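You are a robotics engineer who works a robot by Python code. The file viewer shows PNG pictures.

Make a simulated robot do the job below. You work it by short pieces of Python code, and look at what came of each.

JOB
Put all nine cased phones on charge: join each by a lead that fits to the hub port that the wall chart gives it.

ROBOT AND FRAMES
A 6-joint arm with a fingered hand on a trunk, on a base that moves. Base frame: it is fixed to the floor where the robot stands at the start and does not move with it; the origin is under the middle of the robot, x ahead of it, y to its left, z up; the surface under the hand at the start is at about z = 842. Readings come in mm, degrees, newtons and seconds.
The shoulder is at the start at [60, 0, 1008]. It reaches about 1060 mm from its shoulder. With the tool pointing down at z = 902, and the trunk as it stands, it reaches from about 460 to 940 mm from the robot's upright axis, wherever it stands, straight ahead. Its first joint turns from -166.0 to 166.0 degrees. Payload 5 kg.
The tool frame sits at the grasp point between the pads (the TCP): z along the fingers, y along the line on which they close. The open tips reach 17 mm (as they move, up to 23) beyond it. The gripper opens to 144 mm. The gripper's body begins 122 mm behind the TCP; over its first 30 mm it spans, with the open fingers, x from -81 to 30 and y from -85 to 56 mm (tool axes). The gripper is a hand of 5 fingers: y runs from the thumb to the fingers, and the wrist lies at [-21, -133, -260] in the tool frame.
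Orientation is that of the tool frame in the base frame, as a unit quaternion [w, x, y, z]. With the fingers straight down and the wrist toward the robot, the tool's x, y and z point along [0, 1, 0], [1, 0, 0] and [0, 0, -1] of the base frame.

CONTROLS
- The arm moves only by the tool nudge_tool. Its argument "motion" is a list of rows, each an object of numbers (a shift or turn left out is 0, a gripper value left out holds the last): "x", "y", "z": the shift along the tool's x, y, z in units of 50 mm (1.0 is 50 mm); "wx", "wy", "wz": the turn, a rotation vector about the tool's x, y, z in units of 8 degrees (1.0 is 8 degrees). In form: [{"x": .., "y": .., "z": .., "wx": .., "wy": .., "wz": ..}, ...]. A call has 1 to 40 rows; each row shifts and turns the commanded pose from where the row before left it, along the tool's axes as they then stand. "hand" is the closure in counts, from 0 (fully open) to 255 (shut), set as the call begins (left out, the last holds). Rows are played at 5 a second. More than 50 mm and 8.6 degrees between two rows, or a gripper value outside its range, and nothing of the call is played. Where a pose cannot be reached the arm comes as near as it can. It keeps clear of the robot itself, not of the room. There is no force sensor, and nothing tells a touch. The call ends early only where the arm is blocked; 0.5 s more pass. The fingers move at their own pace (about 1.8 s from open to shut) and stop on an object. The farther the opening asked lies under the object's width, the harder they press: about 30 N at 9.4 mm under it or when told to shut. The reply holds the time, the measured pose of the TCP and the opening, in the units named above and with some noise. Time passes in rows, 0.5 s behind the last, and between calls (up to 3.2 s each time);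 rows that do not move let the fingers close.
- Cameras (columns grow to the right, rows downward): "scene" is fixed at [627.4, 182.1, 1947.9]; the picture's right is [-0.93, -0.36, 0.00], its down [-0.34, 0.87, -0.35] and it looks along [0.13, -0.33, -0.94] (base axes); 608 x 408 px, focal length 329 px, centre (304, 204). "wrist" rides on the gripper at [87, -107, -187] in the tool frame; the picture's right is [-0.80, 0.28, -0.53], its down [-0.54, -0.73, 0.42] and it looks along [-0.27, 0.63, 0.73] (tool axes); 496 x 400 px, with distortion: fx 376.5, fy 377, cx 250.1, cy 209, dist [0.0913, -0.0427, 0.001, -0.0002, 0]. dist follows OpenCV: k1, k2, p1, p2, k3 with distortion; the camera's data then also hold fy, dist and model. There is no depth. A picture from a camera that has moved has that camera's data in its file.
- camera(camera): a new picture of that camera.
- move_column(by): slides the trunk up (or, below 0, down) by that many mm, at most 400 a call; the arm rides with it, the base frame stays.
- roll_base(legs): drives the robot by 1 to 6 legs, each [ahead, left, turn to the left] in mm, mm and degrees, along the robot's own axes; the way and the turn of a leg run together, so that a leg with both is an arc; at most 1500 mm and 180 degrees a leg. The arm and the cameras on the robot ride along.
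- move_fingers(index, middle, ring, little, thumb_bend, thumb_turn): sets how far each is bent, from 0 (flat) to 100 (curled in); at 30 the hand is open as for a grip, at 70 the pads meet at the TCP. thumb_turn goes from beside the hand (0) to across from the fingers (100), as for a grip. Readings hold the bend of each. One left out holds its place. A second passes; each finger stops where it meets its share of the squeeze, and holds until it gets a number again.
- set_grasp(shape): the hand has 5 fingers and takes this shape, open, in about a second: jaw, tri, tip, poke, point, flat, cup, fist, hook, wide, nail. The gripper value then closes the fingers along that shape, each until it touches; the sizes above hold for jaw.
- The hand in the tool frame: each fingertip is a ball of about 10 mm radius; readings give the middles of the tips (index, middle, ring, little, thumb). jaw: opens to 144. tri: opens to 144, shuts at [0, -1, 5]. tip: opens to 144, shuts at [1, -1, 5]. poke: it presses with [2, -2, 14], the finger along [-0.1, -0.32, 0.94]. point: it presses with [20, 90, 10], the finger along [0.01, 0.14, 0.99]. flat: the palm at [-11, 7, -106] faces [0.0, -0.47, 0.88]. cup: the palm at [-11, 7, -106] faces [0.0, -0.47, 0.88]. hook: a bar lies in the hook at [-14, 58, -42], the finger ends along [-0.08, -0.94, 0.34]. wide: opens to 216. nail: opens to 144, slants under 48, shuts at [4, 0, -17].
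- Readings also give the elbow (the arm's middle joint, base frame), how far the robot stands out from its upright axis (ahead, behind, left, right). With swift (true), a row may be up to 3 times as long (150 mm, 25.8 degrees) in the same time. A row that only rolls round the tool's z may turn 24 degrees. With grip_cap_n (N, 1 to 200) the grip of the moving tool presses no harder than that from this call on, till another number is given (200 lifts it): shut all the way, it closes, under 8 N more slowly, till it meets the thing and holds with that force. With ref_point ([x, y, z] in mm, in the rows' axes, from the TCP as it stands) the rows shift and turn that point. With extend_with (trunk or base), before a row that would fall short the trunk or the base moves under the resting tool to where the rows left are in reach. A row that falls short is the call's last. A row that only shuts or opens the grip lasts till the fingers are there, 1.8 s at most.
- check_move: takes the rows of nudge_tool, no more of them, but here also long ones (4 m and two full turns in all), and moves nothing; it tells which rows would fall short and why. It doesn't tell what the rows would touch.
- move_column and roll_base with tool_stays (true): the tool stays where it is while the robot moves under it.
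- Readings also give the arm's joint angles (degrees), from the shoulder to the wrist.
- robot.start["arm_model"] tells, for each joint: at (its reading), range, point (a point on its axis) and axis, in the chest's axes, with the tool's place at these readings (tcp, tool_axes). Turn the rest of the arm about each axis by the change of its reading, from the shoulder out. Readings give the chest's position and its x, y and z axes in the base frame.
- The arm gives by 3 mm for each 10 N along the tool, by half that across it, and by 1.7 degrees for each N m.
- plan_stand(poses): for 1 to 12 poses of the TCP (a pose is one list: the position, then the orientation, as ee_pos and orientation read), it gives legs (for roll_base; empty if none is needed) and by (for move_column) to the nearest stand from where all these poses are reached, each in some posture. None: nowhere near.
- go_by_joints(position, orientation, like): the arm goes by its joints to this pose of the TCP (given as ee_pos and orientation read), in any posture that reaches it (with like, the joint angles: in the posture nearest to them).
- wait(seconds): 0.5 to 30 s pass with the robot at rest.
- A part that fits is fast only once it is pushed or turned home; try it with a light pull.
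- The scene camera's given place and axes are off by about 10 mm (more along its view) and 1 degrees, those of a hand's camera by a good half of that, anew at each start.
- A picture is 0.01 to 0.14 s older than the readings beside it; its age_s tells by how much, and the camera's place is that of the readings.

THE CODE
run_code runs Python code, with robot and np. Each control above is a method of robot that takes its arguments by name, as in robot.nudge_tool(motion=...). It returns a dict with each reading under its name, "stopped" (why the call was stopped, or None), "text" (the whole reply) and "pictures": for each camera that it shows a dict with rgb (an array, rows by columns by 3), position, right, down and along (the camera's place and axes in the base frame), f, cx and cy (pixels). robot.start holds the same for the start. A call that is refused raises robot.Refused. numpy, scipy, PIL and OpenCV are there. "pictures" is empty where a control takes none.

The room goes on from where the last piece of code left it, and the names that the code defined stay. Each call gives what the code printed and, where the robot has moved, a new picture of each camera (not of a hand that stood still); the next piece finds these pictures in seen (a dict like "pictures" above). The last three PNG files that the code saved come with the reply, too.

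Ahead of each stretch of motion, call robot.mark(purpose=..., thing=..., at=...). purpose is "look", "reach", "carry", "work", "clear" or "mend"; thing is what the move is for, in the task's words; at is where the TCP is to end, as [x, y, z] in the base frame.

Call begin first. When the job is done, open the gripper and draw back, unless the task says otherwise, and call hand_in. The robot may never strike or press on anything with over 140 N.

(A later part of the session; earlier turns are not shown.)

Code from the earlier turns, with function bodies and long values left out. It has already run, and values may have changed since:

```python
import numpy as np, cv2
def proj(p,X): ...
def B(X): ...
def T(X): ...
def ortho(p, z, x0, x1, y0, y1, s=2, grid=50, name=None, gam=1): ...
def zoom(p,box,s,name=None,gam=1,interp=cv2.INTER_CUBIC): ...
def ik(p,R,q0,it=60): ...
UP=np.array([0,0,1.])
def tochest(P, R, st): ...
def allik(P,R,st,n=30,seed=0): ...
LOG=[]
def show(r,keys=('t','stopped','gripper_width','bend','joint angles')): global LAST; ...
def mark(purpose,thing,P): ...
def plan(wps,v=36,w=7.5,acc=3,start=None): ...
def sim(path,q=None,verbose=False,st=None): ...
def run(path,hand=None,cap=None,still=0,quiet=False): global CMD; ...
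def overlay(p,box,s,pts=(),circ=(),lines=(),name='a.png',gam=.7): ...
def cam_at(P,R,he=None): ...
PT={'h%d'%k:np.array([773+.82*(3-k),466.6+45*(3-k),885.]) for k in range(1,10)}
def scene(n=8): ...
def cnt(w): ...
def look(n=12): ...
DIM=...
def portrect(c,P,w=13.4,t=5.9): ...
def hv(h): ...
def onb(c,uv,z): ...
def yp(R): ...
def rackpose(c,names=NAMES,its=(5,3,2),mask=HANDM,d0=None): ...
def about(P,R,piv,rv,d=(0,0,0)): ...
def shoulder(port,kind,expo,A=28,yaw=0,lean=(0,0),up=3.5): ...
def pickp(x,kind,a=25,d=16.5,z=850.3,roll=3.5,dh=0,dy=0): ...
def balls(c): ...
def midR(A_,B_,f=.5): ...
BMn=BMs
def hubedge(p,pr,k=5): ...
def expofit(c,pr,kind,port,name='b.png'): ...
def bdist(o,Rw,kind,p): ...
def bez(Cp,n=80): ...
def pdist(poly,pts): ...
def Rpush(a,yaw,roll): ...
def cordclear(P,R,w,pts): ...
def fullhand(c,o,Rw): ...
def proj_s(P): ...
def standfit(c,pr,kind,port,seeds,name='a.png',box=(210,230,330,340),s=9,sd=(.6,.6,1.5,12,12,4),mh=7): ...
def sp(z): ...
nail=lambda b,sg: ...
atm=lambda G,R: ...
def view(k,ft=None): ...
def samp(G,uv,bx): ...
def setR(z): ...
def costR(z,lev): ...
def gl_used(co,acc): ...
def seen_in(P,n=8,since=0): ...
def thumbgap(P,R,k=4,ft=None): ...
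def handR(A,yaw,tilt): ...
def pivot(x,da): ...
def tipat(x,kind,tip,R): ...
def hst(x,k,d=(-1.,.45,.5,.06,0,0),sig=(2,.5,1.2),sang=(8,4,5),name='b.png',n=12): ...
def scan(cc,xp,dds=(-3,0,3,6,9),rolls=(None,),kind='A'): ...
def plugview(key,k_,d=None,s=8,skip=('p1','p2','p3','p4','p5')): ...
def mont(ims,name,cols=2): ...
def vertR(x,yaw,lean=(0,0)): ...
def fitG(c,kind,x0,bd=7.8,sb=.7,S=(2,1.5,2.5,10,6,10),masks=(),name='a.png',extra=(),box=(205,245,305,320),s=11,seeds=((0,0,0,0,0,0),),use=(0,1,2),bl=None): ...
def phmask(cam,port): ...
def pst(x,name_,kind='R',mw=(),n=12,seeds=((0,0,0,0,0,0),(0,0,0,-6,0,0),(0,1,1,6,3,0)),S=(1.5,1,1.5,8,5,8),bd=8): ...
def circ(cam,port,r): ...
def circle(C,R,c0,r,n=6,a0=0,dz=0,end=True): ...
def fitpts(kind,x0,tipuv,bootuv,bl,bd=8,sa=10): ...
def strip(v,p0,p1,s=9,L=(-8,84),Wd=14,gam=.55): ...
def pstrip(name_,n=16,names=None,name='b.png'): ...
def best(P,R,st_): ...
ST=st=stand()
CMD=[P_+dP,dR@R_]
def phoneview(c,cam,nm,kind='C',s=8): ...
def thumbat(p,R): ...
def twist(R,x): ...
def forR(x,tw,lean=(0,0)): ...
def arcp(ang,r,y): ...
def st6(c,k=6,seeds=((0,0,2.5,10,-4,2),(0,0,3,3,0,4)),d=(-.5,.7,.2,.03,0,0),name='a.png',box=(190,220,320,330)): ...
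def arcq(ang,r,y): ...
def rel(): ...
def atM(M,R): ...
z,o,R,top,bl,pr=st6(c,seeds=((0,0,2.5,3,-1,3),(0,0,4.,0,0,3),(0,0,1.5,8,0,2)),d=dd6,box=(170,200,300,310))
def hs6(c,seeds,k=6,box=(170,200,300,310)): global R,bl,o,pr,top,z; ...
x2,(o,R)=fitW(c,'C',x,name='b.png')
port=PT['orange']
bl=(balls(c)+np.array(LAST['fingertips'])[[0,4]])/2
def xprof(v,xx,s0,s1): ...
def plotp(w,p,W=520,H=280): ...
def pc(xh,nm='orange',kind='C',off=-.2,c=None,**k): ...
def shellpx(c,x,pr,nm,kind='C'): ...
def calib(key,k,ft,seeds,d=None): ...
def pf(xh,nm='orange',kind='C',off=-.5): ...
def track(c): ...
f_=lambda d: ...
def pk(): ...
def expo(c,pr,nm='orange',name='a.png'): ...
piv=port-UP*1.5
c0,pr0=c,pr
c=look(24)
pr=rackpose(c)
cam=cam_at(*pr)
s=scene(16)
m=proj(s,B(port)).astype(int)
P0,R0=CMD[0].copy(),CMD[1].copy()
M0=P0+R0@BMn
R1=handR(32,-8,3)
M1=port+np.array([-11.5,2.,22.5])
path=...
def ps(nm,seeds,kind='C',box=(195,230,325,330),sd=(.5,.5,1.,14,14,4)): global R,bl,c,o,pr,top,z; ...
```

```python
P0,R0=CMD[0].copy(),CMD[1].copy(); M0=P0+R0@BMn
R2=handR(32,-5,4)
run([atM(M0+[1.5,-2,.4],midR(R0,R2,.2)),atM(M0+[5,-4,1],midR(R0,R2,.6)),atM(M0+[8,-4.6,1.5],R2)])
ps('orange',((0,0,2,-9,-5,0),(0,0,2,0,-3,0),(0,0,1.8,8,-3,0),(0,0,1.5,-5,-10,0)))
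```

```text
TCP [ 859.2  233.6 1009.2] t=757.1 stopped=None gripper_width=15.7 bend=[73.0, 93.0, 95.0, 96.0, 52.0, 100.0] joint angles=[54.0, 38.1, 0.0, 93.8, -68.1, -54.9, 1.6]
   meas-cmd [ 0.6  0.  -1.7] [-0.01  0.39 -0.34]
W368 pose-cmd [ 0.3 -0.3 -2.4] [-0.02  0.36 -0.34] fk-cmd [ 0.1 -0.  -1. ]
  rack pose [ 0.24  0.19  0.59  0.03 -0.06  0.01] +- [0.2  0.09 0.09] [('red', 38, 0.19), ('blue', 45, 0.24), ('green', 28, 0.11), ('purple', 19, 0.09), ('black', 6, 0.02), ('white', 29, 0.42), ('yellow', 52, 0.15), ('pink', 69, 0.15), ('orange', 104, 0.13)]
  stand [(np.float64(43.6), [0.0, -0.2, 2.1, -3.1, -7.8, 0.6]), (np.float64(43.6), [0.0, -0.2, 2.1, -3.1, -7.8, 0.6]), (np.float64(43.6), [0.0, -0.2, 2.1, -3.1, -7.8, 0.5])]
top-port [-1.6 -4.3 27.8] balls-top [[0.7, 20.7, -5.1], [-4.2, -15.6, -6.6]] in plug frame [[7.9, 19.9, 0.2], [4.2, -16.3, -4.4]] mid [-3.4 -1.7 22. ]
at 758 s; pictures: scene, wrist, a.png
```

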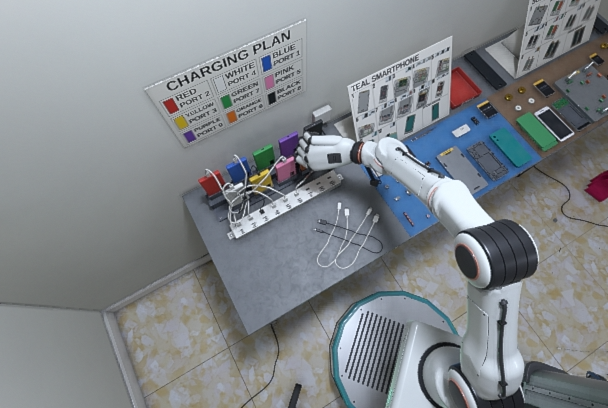

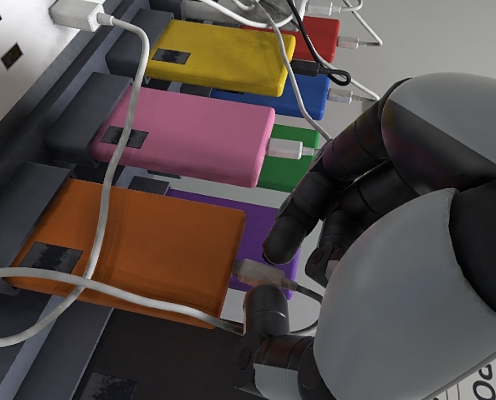

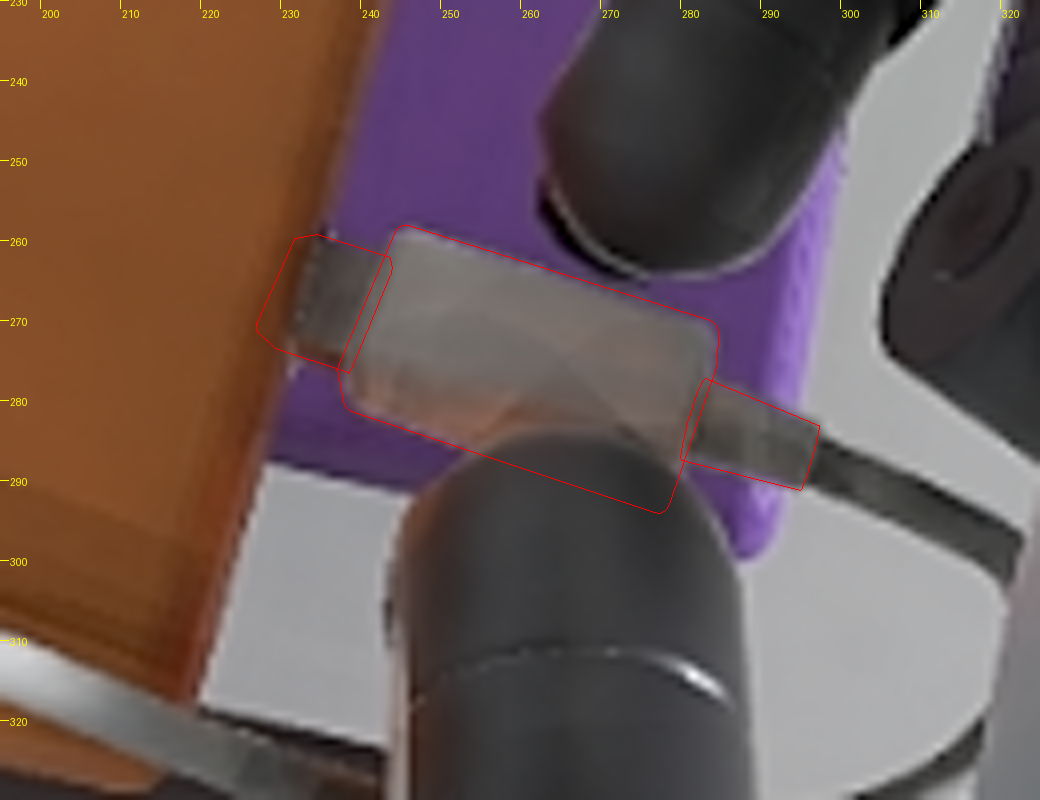

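```python
P0,R0=CMD[0].copy(),CMD[1].copy(); M0=P0+R0@BMn
R3=handR(32,-3,4); Pq,Rq=atM(M0+[2.6,0,0],R3)
run([(Pq,Rq)]); run([(Pq,Rq)],hand=255,cap=13,still=1)
ps('orange',((0,0,2,-3,-5,0),(0,0,2,3,-3,0),(0,0,1.8,10,-3,0)))
```

```text
TCP [ 862.2  232.  1010.6] t=759.0 stopped=None gripper_width=15.7 bend=[73.0, 93.0, 95.0, 96.0, 52.0, 100.0] joint angles=[54.6, 39.3, 0.0, 91.4, -70.6, -57.3, 4.3]
   meas-cmd [ 1.  -2.1 -0.3] [-0.09  0.38  0.03]
TCP [ 862.3  232.2 1010.3] t=760.6 stopped=None gripper_width=7.0 bend=[74.0, 99.0, 100.0, 100.0, 54.0, 100.0] joint angles=[54.6, 39.3, 0.0, 91.4, -70.6, -57.3, 4.3]
   meas-cmd [ 1.1 -1.9 -0.6] [-0.02  0.35 -0.1 ]
W369 pose-cmd [ 0.8 -1.7 -0.6] [ 0.    0.41 -0.07] fk-cmd [ 0.7 -0.6  0.5]
  rack pose [ 0.63  0.94  0.03  0.01 -0.03 -0.  ] +- [0.25 0.15 0.09] [('red', 37, 0.21), ('blue', 44, 0.21), ('green', 29, 0.11), ('purple', 19, 0.1), ('black', 7, 0.11), ('white', 10, 0.24), ('yellow', 44, 0.15), ('pink', 68, 0.17), ('orange', 91, 0.6)]
  stand [(np.float64(33.9), [-0.0, -0.1, 1.8, -2.2, -4.1, -2.5]), (np.float64(33.9), [-0.0, -0.1, 1.8, -2.4, -4.2, -2.1]), (np.float64(33.5), [-0.0, -0.1, 1.8, -2.3, -4.2, -2.4])]
top-port [-1.2 -2.3 28.3] balls-top [[3.7, 14.0, -4.9], [-0.3, -13.5, -4.5]] in plug frame [[6.1, 13.8, 2.7], [3.5, -13.8, 0.4]] mid [ 0.5 -2.  23.6]
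at 761 s; pictures: scene, wrist, a.png
```

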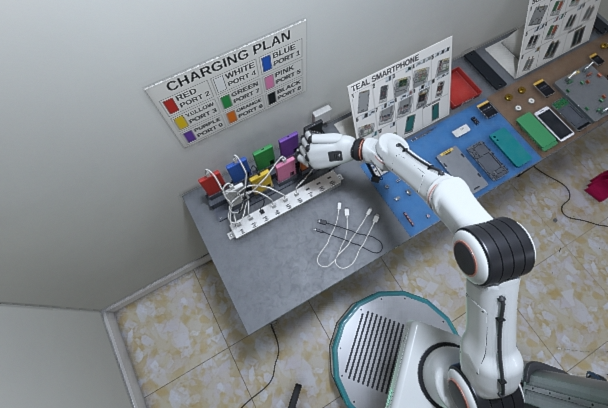

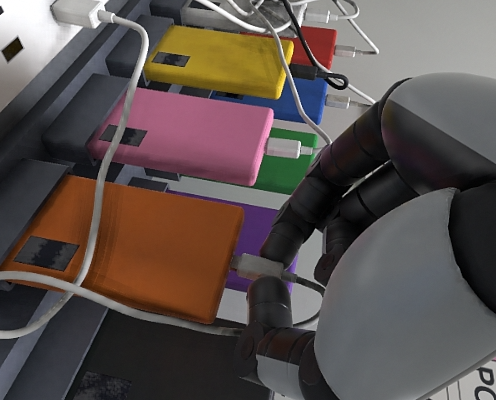

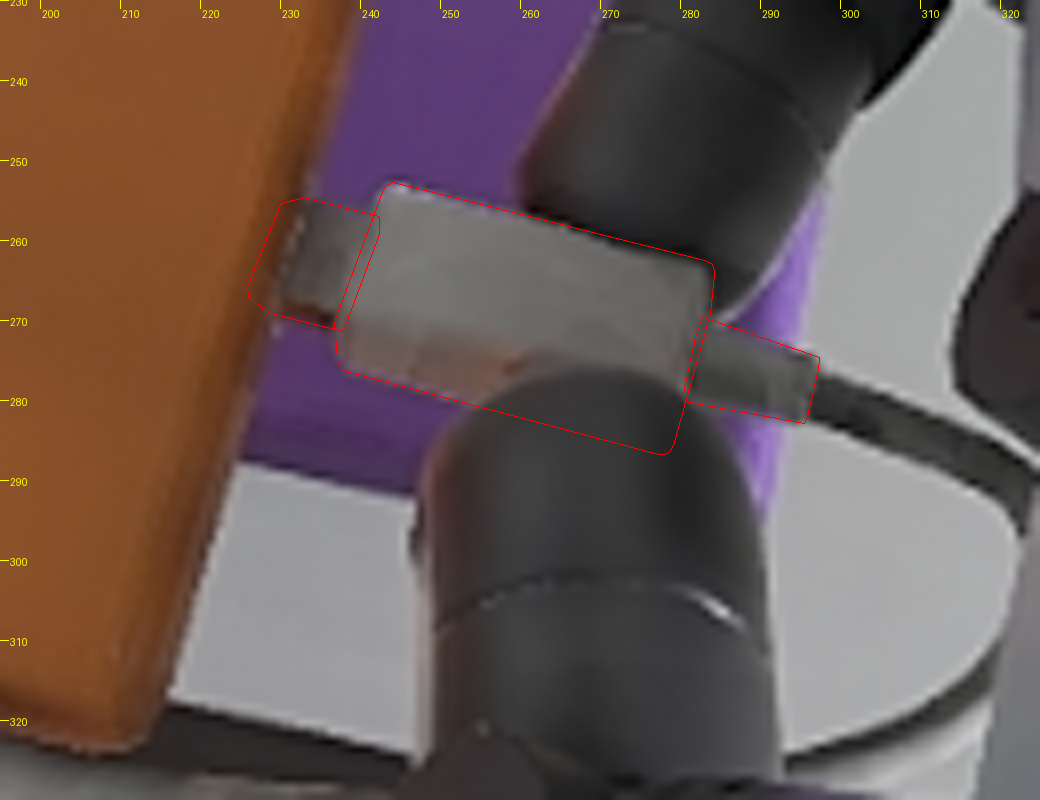

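```python
P0,R0=CMD[0].copy(),CMD[1].copy(); piv=port+UP*22
mark('work','phone plug of the lead for the orange phone',P0-UP*8)
run([about(P0,R0,piv,[0,0,w_],np.array([dx_,dy_,-dz_])) for dz_,w_,dx_,dy_ in((.5,1.5,.4,1),(1.8,3,.7,1.8),(3.5,1,.7,1.8),(5.2,3.5,.7,1.8),(6.8,2,.7,1.8))])
ps('orange',((0,0,3,0,0,0),(0,0,4.5,0,0,0),(0,0,6,0,0,0)),sd=(.5,.5,2,8,8,4)); print((pr[0]-CMD[0]).round(1))
```

```text
TCP [ 862.1  236.6 1007.7] t=762.0 stopped=None gripper_width=7.3 bend=[74.0, 100.0, 100.0, 100.0, 54.0, 100.0] joint angles=[54.9, 40.4, 0.0, 90.0, -71.6, -59.4, 5.3]
   meas-cmd [0.2 0.2 3.6] [-0.17  0.27 -0.06]
W370 pose-cmd [ 0.2 -0.8  3.7] [-0.14  0.28 -0.09] fk-cmd [ 0.7 -0.1  4.8]
  rack pose [ 0.24  0.07  0.12  0.07 -0.02  0.04] +- [0.26 0.18 0.1 ] [('red', 36, 0.4), ('blue', 31, 0.2), ('green', 33, 0.06), ('purple', 8, 0.07), ('black', 5, 0.09), ('white', 13, 0.23), ('yellow', 42, 0.15), ('pink', 67, 0.19), ('orange', 86, 1.23)]
  stand [(np.float64(32.2), [0.1, -0.2, 2.3, -0.5, 2.0, -1.4]), (np.float64(32.0), [0.1, -0.1, 2.3, -0.5, 2.0, -1.7]), (np.float64(32.0), [0.1, -0.2, 2.3, -0.3, 2.1, -1.6])]
top-port [-0.2  0.9 27.9] balls-top [[1.2, 12.6, -6.8], [-0.0, -14.0, -4.9]] in plug frame [[6.4, 12.8, 0.6], [5.4, -13.8, 0.5]] mid [ 0.4  0.2 22. ]
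[ 0.4 -0.8  3.9]
at 762 s; pictures: scene, wrist, a.png
```

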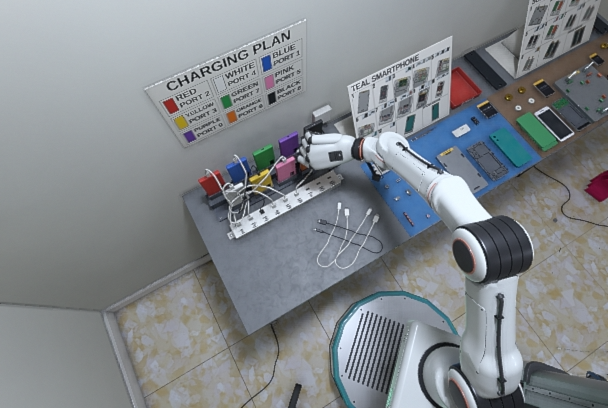

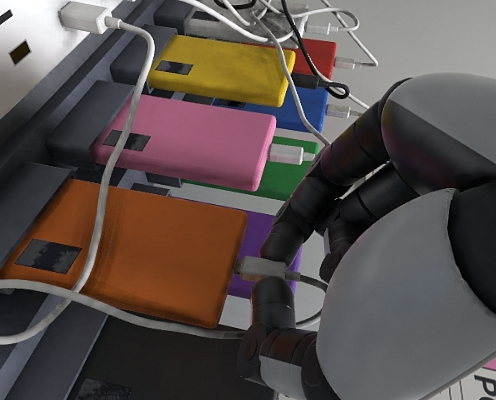

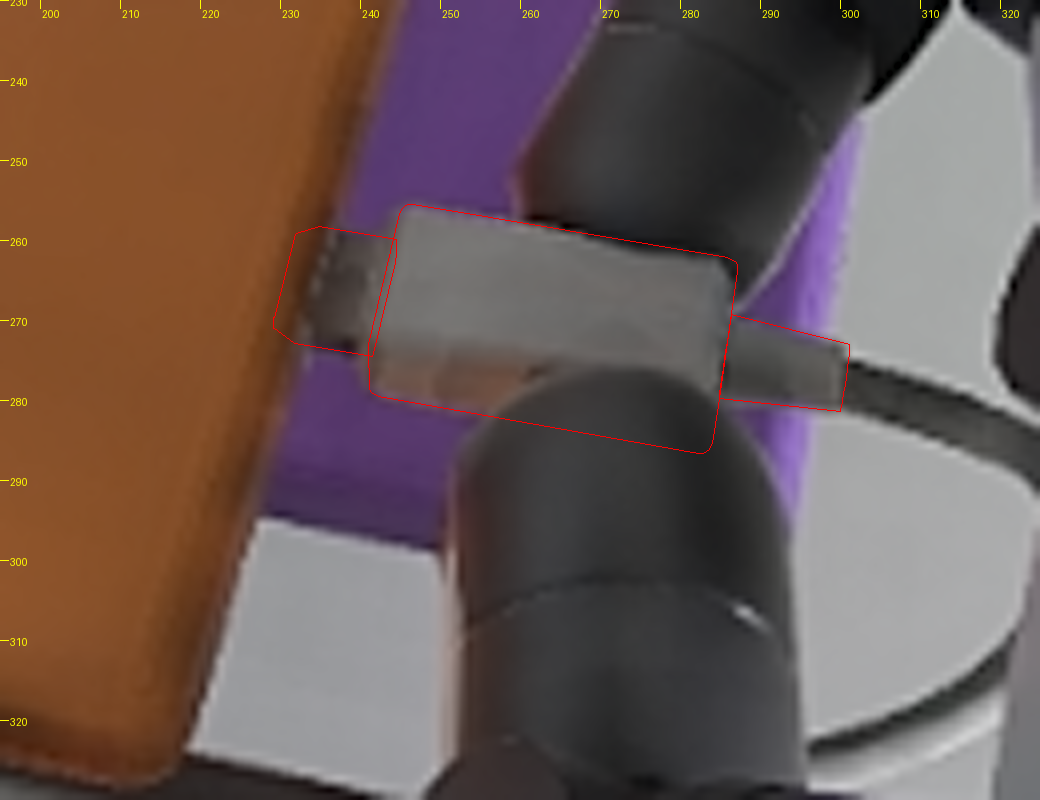

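```python
P0,R0=CMD[0].copy(),CMD[1].copy(); piv=port+UP*22
run([about(P0,R0,piv,[0,0,w_],np.array([dx_,dy_,-dz_])) for dz_,w_,dx_,dy_ in((.7,2.5,0,-.6),(1.5,4,.4,-.8),(2.2,1,-.4,-.5),(2.9,4,0,-.9),(3.5,2.5,0,-.7))],hand=255,cap=15)
ps('orange',((0,0,3,0,0,0),(0,0,4.5,0,0,0),(0,0,6,0,0,0)),sd=(.5,.5,2,8,8,4)); print((pr[0]-CMD[0]).round(1))
```

```text
TCP [ 860.9  235.2 1003.4] t=763.3 stopped=None gripper_width=6.2 bend=[74.0, 100.0, 100.0, 100.0, 54.0, 100.0] joint angles=[55.7, 42.0, 0.0, 87.8, -73.4, -62.6, 7.1]
   meas-cmd [-0.9 -1.2  2.8] [-0.06  0.3   0.16]
W371 pose-cmd [-0.3 -1.1  2.7] [-0.09  0.31  0.12] fk-cmd [ 0.5 -0.8  4.4]
  rack pose [ 0.6  -0.1   0.37  0.04 -0.   -0.  ] +- [0.27 0.21 0.1 ] [('red', 34, 0.21), ('blue', 29, 0.13), ('green', 26, 0.08), ('purple', 3, 0.05), ('black', 3, 0.02), ('white', 34, 0.37), ('yellow', 40, 0.09), ('pink', 82, 0.14), ('orange', 61, 0.72)]
  stand [(np.float64(16.9), [0.1, -0.2, 5.6, -3.3, 1.7, -0.7]), (np.float64(16.6), [0.1, -0.2, 5.7, -4.6, 1.2, -0.7]), (np.float64(16.5), [0.1, -0.3, 5.7, -4.5, 1.3, -1.2])]
top-port [-1.6  0.7 24.5] balls-top [[1.8, 9.3, -8.2], [-0.0, -14.5, -5.7]] in plug frame [[8.0, 9.6, 1.1], [6.1, -14.3, 0.1]] mid [-0.7 -1.9 17.6]
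[ 0.3 -1.3  3.1]
at 763 s; pictures: scene, wrist, a.png
```

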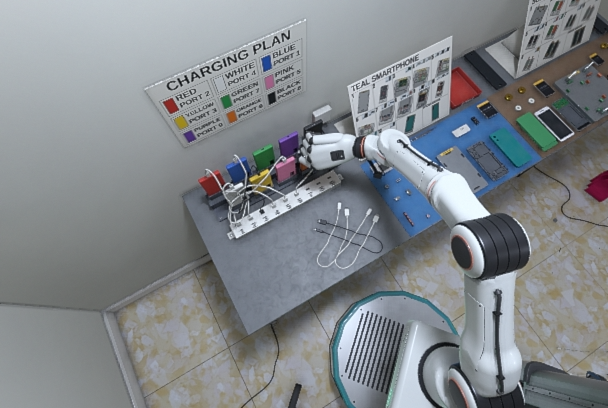

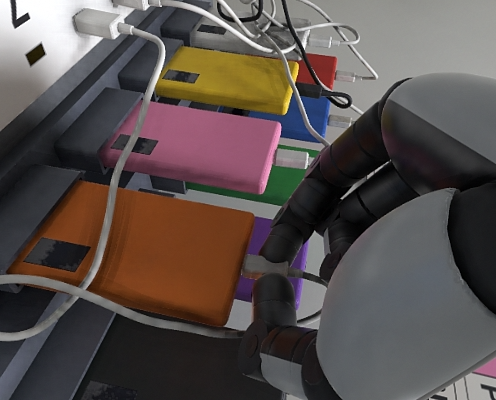

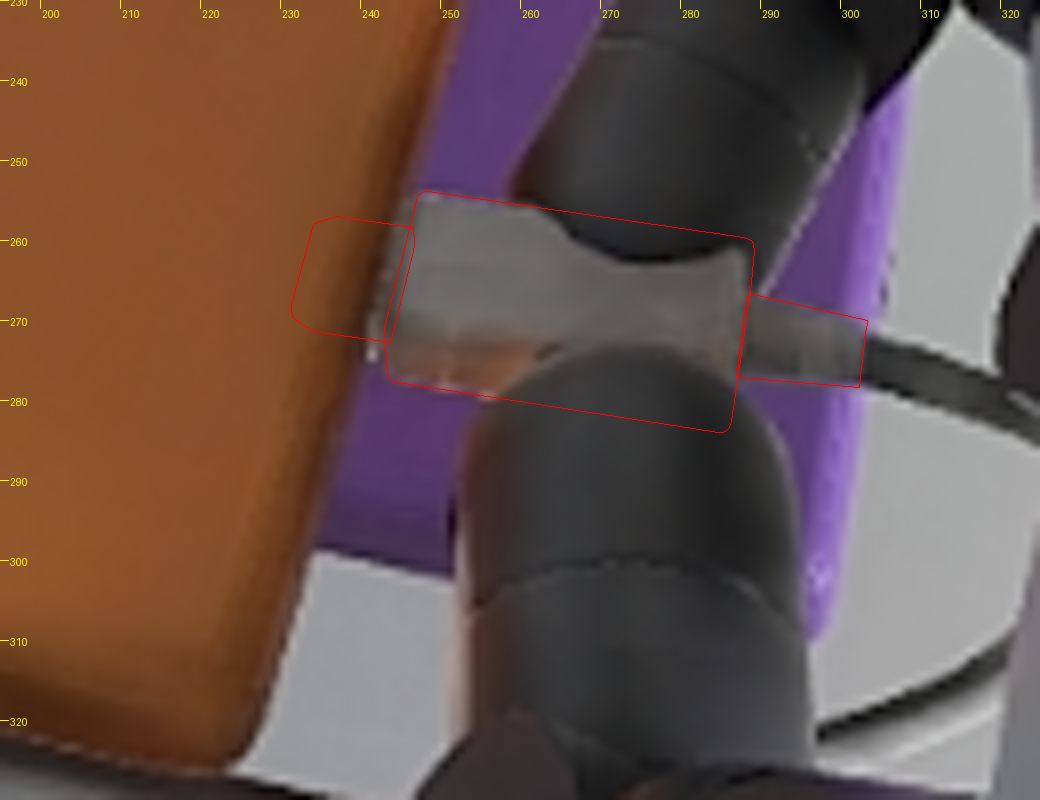

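```python
P0,R0=CMD[0].copy(),CMD[1].copy(); piv=port+UP*18
run([about(P0,R0,piv,[0,0,w_],np.array([dx_,dy_,-dz_])) for dz_,w_,dx_,dy_ in((1,0,.6,0),(2,1,.9,-.3),(3,-1,.6,.2),(3.6,0,.8,0))])
ps('orange',((0,0,5.8,0,0,0),(0,0,6.6,0,0,0)),sd=(.5,.5,2,8,8,4)); print((pr[0]-CMD[0]).round(1))
cm=cam_at(*pr); mont([phoneview(c,cm,n_,s=7) for n_ in ('orange','pink','blue','red')],'b.png')
```

```text
TCP [ 861.9  234.7 1002.8] t=764.4 stopped=None gripper_width=6.1 bend=[74.0, 100.0, 100.0, 100.0, 54.0, 100.0] joint angles=[55.6, 42.2, 0.0, 87.9, -72.9, -62.4, 6.6]
   meas-cmd [-0.7 -1.7  5.8] [-0.1   0.14 -0.16]
W372 pose-cmd [-0.2 -2.3  5.4] [-0.08  0.15 -0.19] fk-cmd [ 0.4 -0.2  5.9]
  rack pose [ 0.72  0.95  0.27  0.12  0.01 -0.08] +- [0.27 0.21 0.09] [('red', 34, 0.22), ('blue', 29, 0.12), ('green', 27, 0.07), ('black', 3, 0.21), ('white', 35, 0.42), ('yellow', 40, 0.12), ('pink', 82, 0.14), ('orange', 62, 0.32)]
  stand [(np.float64(19.1), [0.1, -0.2, 6.0, -1.6, 2.2, -1.3]), (np.float64(18.5), [0.1, -0.1, 6.0, -1.6, 1.1, -0.8])]
top-port [-0.7  1.  24.2] balls-top [[1.8, 11.0, -8.9], [0.6, -14.1, -6.0]] in plug frame [[8.5, 11.4, 1.2], [6.6, -13.9, 1.0]] mid [ 0.5 -0.6 16.7]
[ 0.5 -1.3  5.7]
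at 764 s; pictures: scene, wrist, a.png, b.png
```

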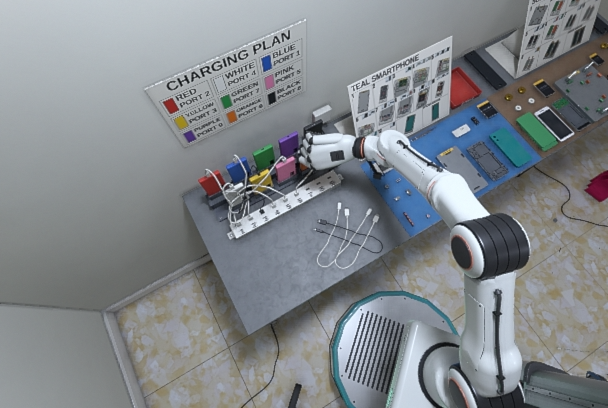

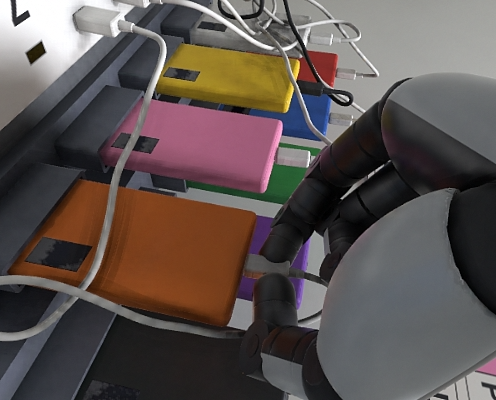

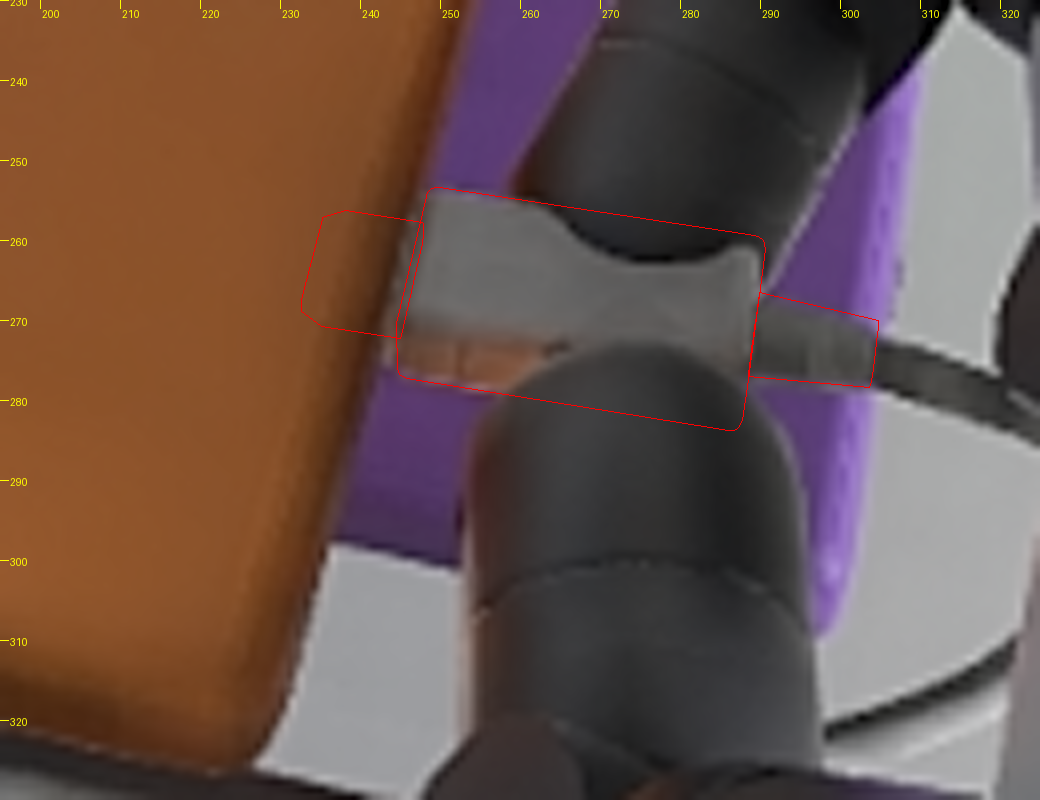

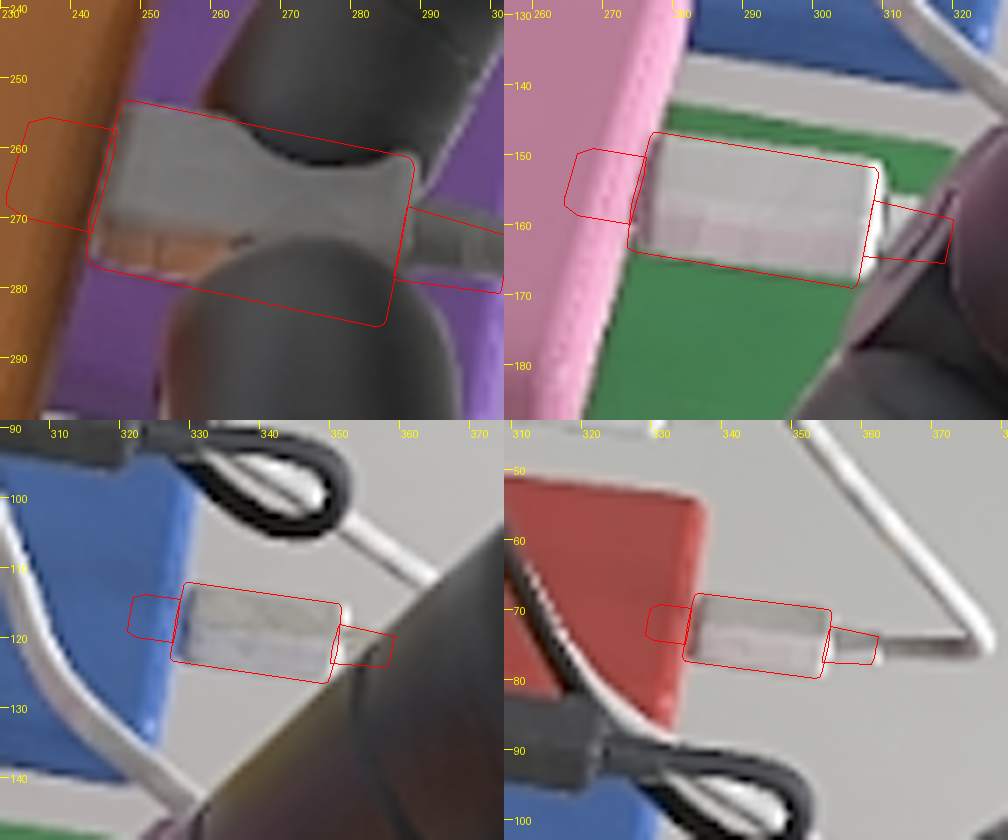

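```python
P0,R0=CMD[0].copy(),CMD[1].copy()
run([(P0+[-.2,0,3],R0),(P0+[-.4,0,5.8],R0),(P0+[-.4,0,7.4],R0)],hand=255,cap=6)
ps('orange',((0,0,5.8,0,0,0),(0,0,6.6,0,0,0)),sd=(.5,.5,2,8,8,4)); print((pr[0]-CMD[0]).round(1))
s=scene(16); ortho(s,844,430,760,40,440,s=2.6,name='b.png',gam=.8);
```

```text
TCP [ 862.5  235.2 1004.2] t=765.3 stopped=None gripper_width=4.7 bend=[74.0, 100.0, 100.0, 100.0, 54.0, 100.0] joint angles=[55.7, 41.9, 0.0, 87.9, -73.4, -62.5, 7.2]
   meas-cmd [ 0.2 -1.3 -0.2] [-0.11  0.29  0.01]
W373 pose-cmd [ 0.3 -1.7  0.8] [-0.04  0.35 -0.07] fk-cmd [-0.2 -1.   0.9]
  rack pose [-0.07  0.19 -0.63  0.06  0.01  0.01] +- [0.26 0.19 0.09] [('red', 34, 0.24), ('blue', 30, 0.11), ('green', 28, 0.08), ('purple', 3, 0.02), ('black', 4, 0.03), ('white', 34, 0.43), ('yellow', 40, 0.12), ('pink', 81, 0.16), ('orange', 63, 0.25)]
  stand [(np.float64(19.7), [0.1, -0.1, 6.0, -0.5, 1.2, -0.1]), (np.float64(19.7), [0.1, -0.2, 6.0, -1.3, 1.1, -1.1])]
top-port [-0.2  0.5 24.2] balls-top [[0.5, 9.4, -7.2], [-0.4, -14.9, -5.4]] in plug frame [[7.0, 9.5, 0.3], [5.7, -14.8, -0.1]] mid [-0.1 -2.2 17.9]
[ 0.2 -1.5  0.2]
at 765 s; pictures: scene, wrist, a.png, b.png
```

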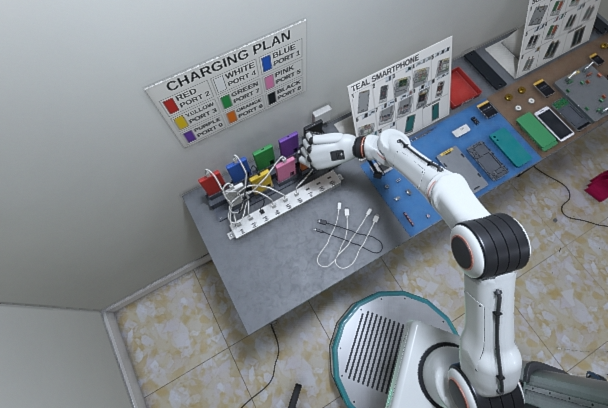

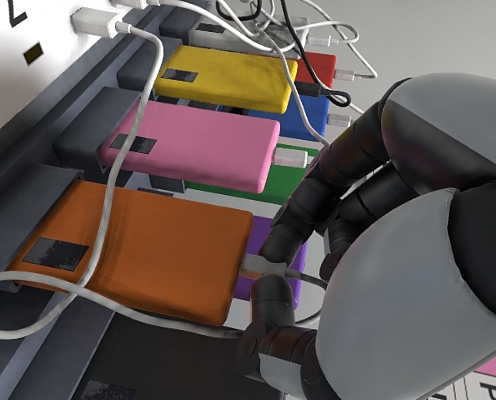

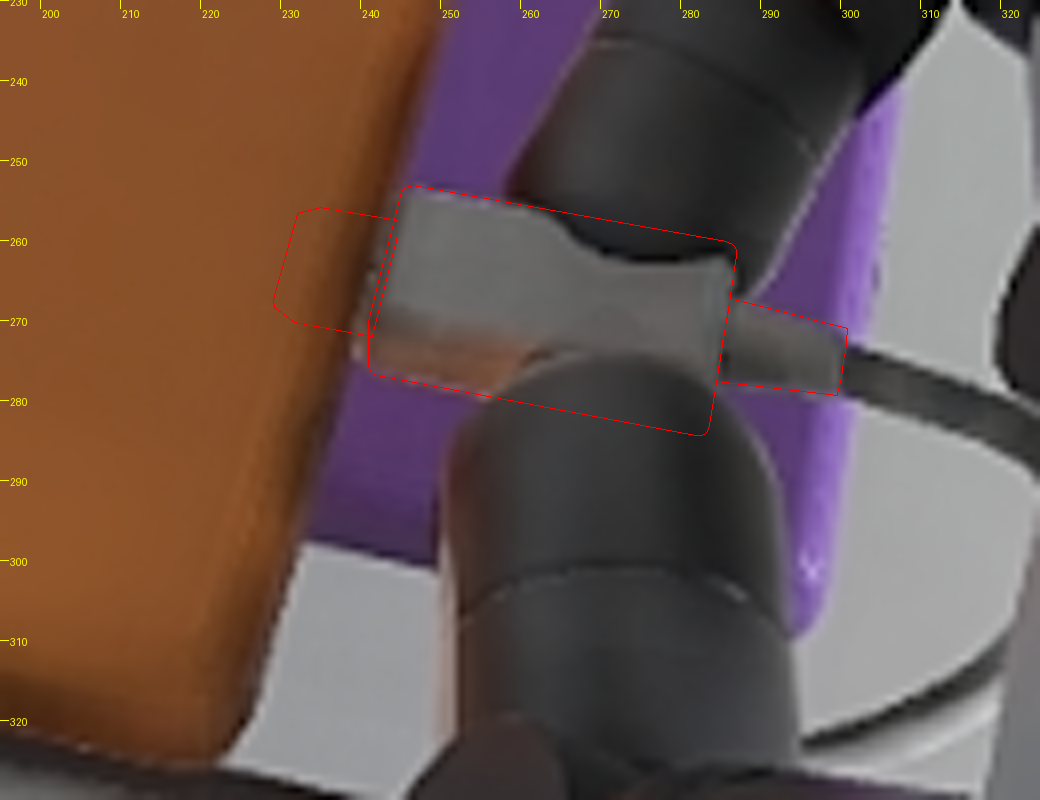

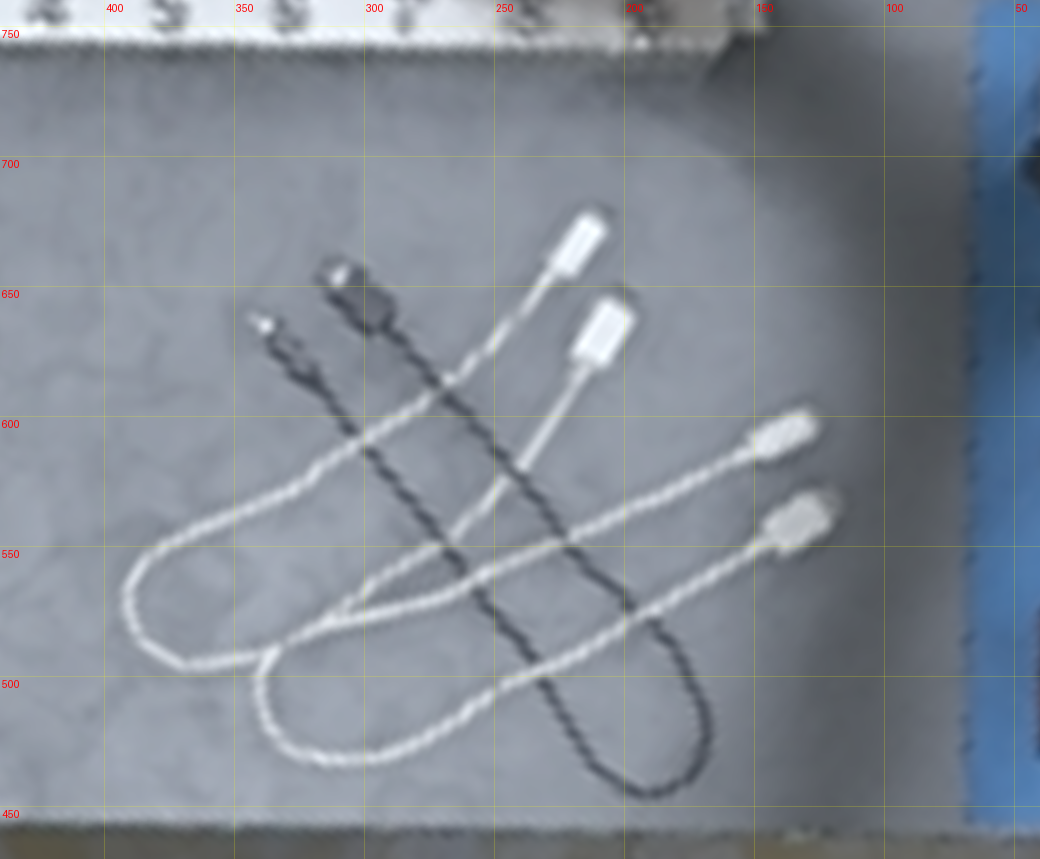

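```python
def mg(P,R,st_):
    m,q=best(P,R,st_); return (round(m),q.round(0).astype(int).tolist() if q is not None else None)
T8=pickp(np.array([563,123,-64.]),'A',a=22,d=16.5,z=850,roll=4); T7=pickp(np.array([643,204,-31.]),'A',a=22,d=16.5,z=850,roll=4); T9=pickp(np.array([652,308,38.]),'A',a=22,d=16.5,z=850,roll=4)
tg={'L8A':T8,'L7A':T7,'L9A':T9,'h7':shoulder(PT['h7'],'A',6,A=22,up=-7),'h7s':shoulder(PT['h7'],'A',6,A=55,yaw=-5,up=7),'h9':shoulder(PT['h9'],'A',6,A=22,up=-7),'green':shoulder(PT['green'],'C',5,A=22,yaw=5,up=-7),'purple':shoulder(PT['purple'],'C',5,A=22,yaw=5,up=-7),'black':shoulder(PT['black'],'C',5,A=22,yaw=5,up=-7),'pk110':pickp(np.array([600,480,110.]),'C',a=22)}
for st_ in (st,(st[0],st[1],st[2],st[3]+100),(st[0],st[1],st[2],st[3]-100),(105,450,0,1147.7),(105,450,-20,1147.7),(100,350,10,1147.7),(110,300,20,1147.7)):
    print(np.round(st_).tolist(),{k:mg(*v,st_)[0] for k,v in tg.items()})
print(mg(*T8,(105,450,0,1147.7)),mg(*T7,st),[q.round(0) for q in allik(*T8,st,60)])
print({k:v for k,v in LAST.items() if k not in('pictures','text','fingertips')})
```

```text
[29.0, 229.0, 39.0, 1148.0] {'L8A': -1, 'L7A': 11, 'L9A': 18, 'h7': 38, 'h7s': 47, 'h9': 43, 'green': 53, 'purple': 61, 'black': 69, 'pk110': 25}
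[29.0, 229.0, 39.0, 1248.0] {'L8A': -1, 'L7A': 16, 'L9A': 24, 'h7': 45, 'h7s': 46, 'h9': 50, 'green': 56, 'purple': 62, 'black': 59, 'pk110': 31}
[29.0, 229.0, 39.0, 1048.0] {'L8A': -1, 'L7A': 5, 'L9A': 16, 'h7': 34, 'h7s': 51, 'h9': 39, 'green': 51, 'purple': 60, 'black': 68, 'pk110': 24}
[105.0, 450.0, 0.0, 1148.0] {'L8A': 12, 'L7A': 27, 'L9A': 5, 'h7': 37, 'h7s': 46, 'h9': 48, 'green': 53, 'purple': 63, 'black': 67, 'pk110': 14}
[105.0, 450.0, -20.0, 1148.0] {'L8A': 11, 'L7A': 28, 'L9A': 4, 'h7': 35, 'h7s': 45, 'h9': 46, 'green': 52, 'purple': 61, 'black': 69, 'pk110': 14}
[100.0, 350.0, 10.0, 1148.0] {'L8A': 4, 'L7A': 26, 'L9A': 3, 'h7': 29, 'h7s': 39, 'h9': 37, 'green': 48, 'purple': 54, 'black': 64, 'pk110': 11}
[110.0, 300.0, 20.0, 1148.0] {'L8A': 1, 'L7A': 21, 'L9A': 2, 'h7': 25, 'h7s': 35, 'h9': 32, 'green': 45, 'purple': 49, 'black': 58, 'pk110': 9}
(12, [17, 40, 0, 110, 152, -73, 20]) (11, [25, 45, 0, 99, 153, -76, 16]) [array([ 35.,  47.,   0.,  96., -59.,  89., 158.])]
{'stopped': None, 't': 765.3, 'ee_pos': [822.6, -350.0, 1004.2], 'orientation': [0.466, 0.299, 0.823, -0.128], 'gripper_width': 4.7, 'shape': 'nail', 'bend': [74.0, 100.0, 100.0, 100.0, 54.0, 100.0], 'joint angles': [55.7, 41.9, 0.0, 87.9, -73.4, -62.5, 7.2], 'elbow': [375.1, -52.8, 1386.8], "joints allow a turn about the tool's z of": [230.0, -90.0], 'trunk travel left (down, up)': [-557.0, 33.0], 'robot x, y, heading': [160.8, 158.6, 0.4], 'stands out': [676.0, 319.0, 319.0, 561.0], 'chest position': [164.3, 160.5, 1147.8], 'chest axes': [[1.0, 0.0075, -0.0008], [-0.0075, 1.0, 0.0011], [0.0008, -0.0011, 1.0]]}
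at 765 s; pictures: none, as the robot has not moved
```

```python
res=[]
for X_ in (-60,-20,30):
    for Y_ in (300,360,420,480):
        st_=(X_,Y_,st[2],1175)
        row={}
        for nm,xx in (('L8A',[563,123,-64.]),('L9A',[652,308,38.]),('L7A',[643,204,-31.])):
            row[nm]=[mg(*pickp(np.array(xx),'A',a=a_,d=16.5,z=850,roll=4),st_)[0] for a_ in (18,27)]
        for k in ('h7','h7s','h9','green','purple','black'): row[k]=mg(*tg[k],st_)[0]
        print(X_,Y_,row)
```

```text
-60 300 {'L8A': [-1, -1], 'L9A': [30, 31], 'L7A': [8, 18], 'h7': 58, 'h7s': 55, 'h9': 55, 'green': 50, 'purple': 41, 'black': -1}
-60 360 {'L8A': [-1, -1], 'L9A': [26, 31], 'L7A': [12, 23], 'h7': 56, 'h7s': 58, 'h9': 51, 'green': 45, 'purple': 28, 'black': -1}
-60 420 {'L8A': [-1, 3], 'L9A': [23, 28], 'L7A': [16, 28], 'h7': 53, 'h7s': 53, 'h9': 46, 'green': 35, 'purple': -1, 'black': -1}
-60 480 {'L8A': [-1, 5], 'L9A': [19, 25], 'L7A': [19, 31], 'h7': 48, 'h7s': 41, 'h9': 38, 'green': -1, 'purple': -1, 'black': -1}
-20 300 {'L8A': [-1, -1], 'L9A': [28, 24], 'L7A': [11, 21], 'h7': 53, 'h7s': 53, 'h9': 59, 'green': 57, 'purple': 58, 'black': 45}
-20 360 {'L8A': [-1, 2], 'L9A': [28, 25], 'L7A': [16, 27], 'h7': 58, 'h7s': 59, 'h9': 56, 'green': 61, 'purple': 50, 'black': 27}
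-20 420 {'L8A': [-1, 6], 'L9A': [26, 27], 'L7A': [20, 32], 'h7': 57, 'h7s': 60, 'h9': 51, 'green': 54, 'purple': 38, 'black': -1}
-20 480 {'L8A': [0, 9], 'L9A': [23, 30], 'L7A': [23, 36], 'h7': 53, 'h7s': 55, 'h9': 45, 'green': 45, 'purple': -1, 'black': -1}
30 300 {'L8A': [-1, 2], 'L9A': [19, 16], 'L7A': [15, 25], 'h7': 43, 'h7s': 52, 'h9': 51, 'green': 59, 'purple': 67, 'black': 62}
30 360 {'L8A': [-1, 7], 'L9A': [19, 17], 'L7A': [20, 31], 'h7': 48, 'h7s': 57, 'h9': 58, 'green': 64, 'purple': 64, 'black': 53}
30 420 {'L8A': [2, 11], 'L9A': [21, 19], 'L7A': [25, 37], 'h7': 54, 'h7s': 63, 'h9': 56, 'green': 66, 'purple': 58, 'black': 37}
30 480 {'L8A': [5, 14], 'L9A': [25, 23], 'L7A': [29, 42], 'h7': 58, 'h7s': 63, 'h9': 51, 'green': 62, 'purple': 46, 'black': -1}
at 765 s; pictures: none, as the robot has not moved
```

```python
L=seen_in([515,325,843],n=12); print(L)
ims=[]
for d_,k_,uv in L[:4]:
    v=view(k_); ims.append(ortho(v,843,440,600,230,410,s=3,gam=.8))
mont(ims,'a.png')
```

```text
[(230, 'W239', [96, 174]), (231, 'W190', [35, 41]), (231, 'W240', [96, 175]), (233, 'W191', [33, 47]), (234, 'W114', [171, 204]), (238, 'W189', [15, 49]), (239, 'W111', [116, 182]), (241, 'W112', [115, 180]), (242, 'W241', [103, 172]), (244, 'W109', [176, 216]), (244, 'W110', [122, 180]), (258, 'W113', [123, 206])]
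at 765 s; pictures: a.png
```

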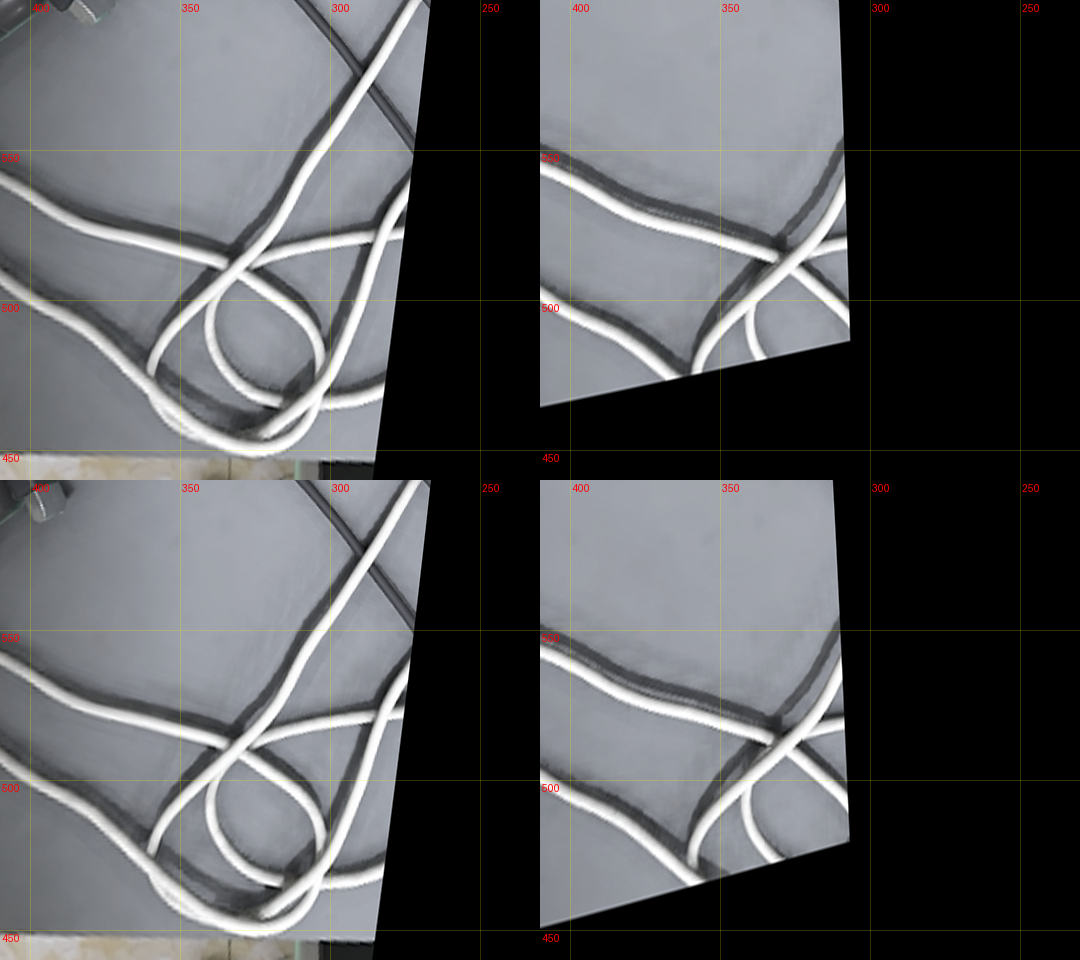

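```python
for uv in ((297,385),(293,405),(272,335),(245,403),(332,340),(345,300),(110,312),(60,310),(140,407)):
    print(uv,onb(s,uv,0.).round(0),onb(s,uv,300.).round(0))
print(sorted({tuple(np.round(T(np.r_[l['robot x, y, heading'][:2],0])[:2]/10)*10) for l in LOG if 'robot x, y, heading' in l}))
zoom(s,(200,280,460,408),4,'a.png',gam=.8);
```

```text
(297, 385) [153. 718.   0.] [188. 689. 300.]
(293, 405) [ 85. 782.   0.] [130. 743. 300.]
(272, 335) [435. 713.   0.] [427. 685. 300.]
(245, 403) [219. 991.   0.] [244. 920. 300.]
(332, 340) [244. 442.   0.] [265. 455. 300.]
(345, 300) [385. 265.   0.] [384. 305. 300.]
(110, 312) [1009. 1445.    0.] [ 913. 1304.  300.]
(60, 310) [1165. 1686.   -0.] [1045. 1508.  300.]
(140, 407) [ 480. 1467.    0.] [ 465. 1322.  300.]
[(np.float64(30.0), np.float64(220.0)), (np.float64(40.0), np.float64(330.0)), (np.float64(100.0), np.float64(330.0))]
at 765 s; pictures: a.png
```

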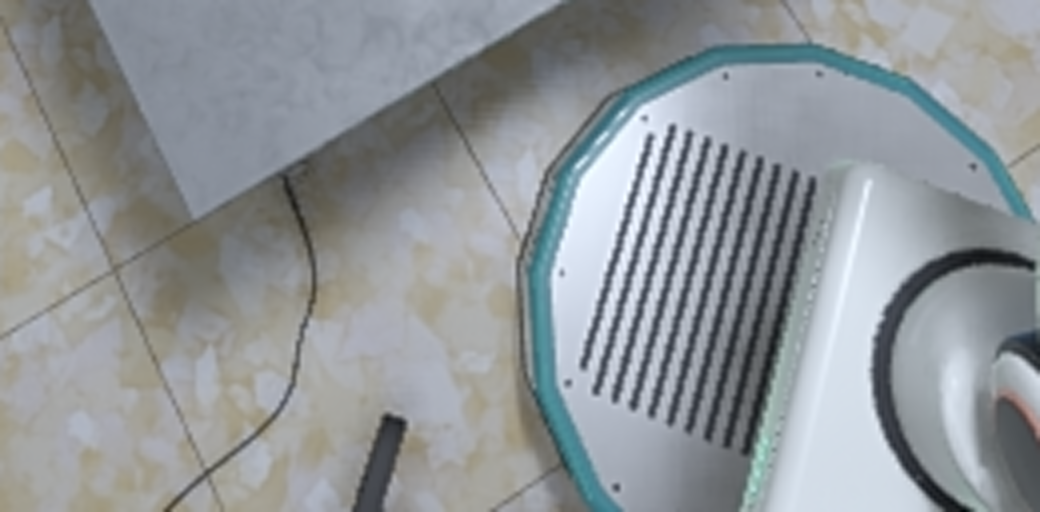

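```python
stn=(55,380,st[2],st[3]); x8=np.array([563,123,-64.,0,0])
print(mg(*pickp(x8,'A',a=27,d=17,z=850,roll=5),stn),mg(*pickp(x8,'A',a=27,d=17,z=850,roll=5,dh=4),stn),[mg(*tg[k],stn)[0] for k in ('h7','green','purple','black','L9A','L7A','pk110')])
P0,R0=CMD[0].copy(),CMD[1].copy()
Pm=np.array([680,200,1010.]); Rm=handR(62,12,0)
s1=(P0+[-14,0,3],R0); s2=(P0+[-50,-2,8],R0)
path=plan([s1,s2,(Pm,Rm)],start=(P0+UP*.5,R0)); ok,q=sim(path); assert ok
print(ik(*tochest(Pm,Rm,stn),q))
mark('work','phone plug of the lead for the orange phone',P0+UP*2); run([(P0+UP*1.8,R0),(P0+UP*1.8,R0)])
mark('clear','phone plug of the lead for the orange phone',Pm); run([(P0+UP*.5,R0)],hand=cnt(20))
run(path[:3]); c=look(12); pr=rackpose(c); phoneview(c,cam_at(*pr),'orange',s=10).save('a.png')
run(path[3:])
```

```text
(8, [49, 46, 0, 101, 156, -81, 28]) (13, [49, 45, 0, 104, 151, -77, 26]) [44, 65, 69, 57, 13, 27, 23]
  sim: rows 8 err 0.0 jump 10 margin 47 q5 63..81 clear 26 ('knuckle', 'front') q [  61.   29.    0.   94. -107.  -81.   46.]
(array([  74.97,   36.7 ,    0.  ,   81.4 , -106.86,  -96.42,   47.41]), 0.0)
TCP [ 863.5  235.7 1004.8] t=765.8 stopped=None gripper_width=4.2 bend=[74.0, 100.0, 100.0, 100.0, 54.0, 100.0] joint angles=[55.6, 41.8, 0.0, 87.8, -73.4, -62.4, 7.3]
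   meas-cmd [ 1.3 -0.7 -1.4] [-0.19  0.37  0.09]
TCP [ 862.9  235.3 1003.6] t=767.2 stopped=None gripper_width=19.7 bend=[72.0, 93.0, 95.0, 96.0, 50.0, 100.0] joint angles=[55.6, 41.9, 0.0, 87.9, -73.2, -62.4, 7.0]
   meas-cmd [ 0.6 -1.1 -1.3] [-0.2   0.26 -0.05]
TCP [ 795.7  231.  1012.8] t=768.4 stopped=None gripper_width=20.2 bend=[72.0, 93.0, 95.0, 96.0, 50.0, 100.0] joint angles=[57.9, 33.1, 0.0, 99.3, -76.4, -64.4, 7.8]
   meas-cmd [ 0.  -1.7  0.5] [-0.12 -0.06 -0.2 ]
W374 pose-cmd [-0.  -1.5  0.7] [-0.09  0.02 -0.12] fk-cmd [ 0.  -0.2  2.8]
  rack pose [-0.28 -0.91  0.55  0.1  -0.01 -0.03] +- [0.39 0.2  0.14] [('red', 33, 0.32), ('blue', 14, 0.15), ('green', 3, 0.07), ('white', 47, 0.83), ('yellow', 53, 0.17), ('pink', 40, 0.25), ('orange', 70, 0.29)]
TCP [ 681.   198.2 1009.9] t=770.6 stopped=None gripper_width=20.2 bend=[72.0, 93.0, 95.0, 96.0, 50.0, 100.0] joint angles=[60.9, 28.8, 0.0, 93.6, -107.7, -81.1, 46.9]
   meas-cmd [ 1.  -1.8 -0.1] [-0.19  0.17 -0.06]
at 771 s; pictures: scene, wrist, a.png
```

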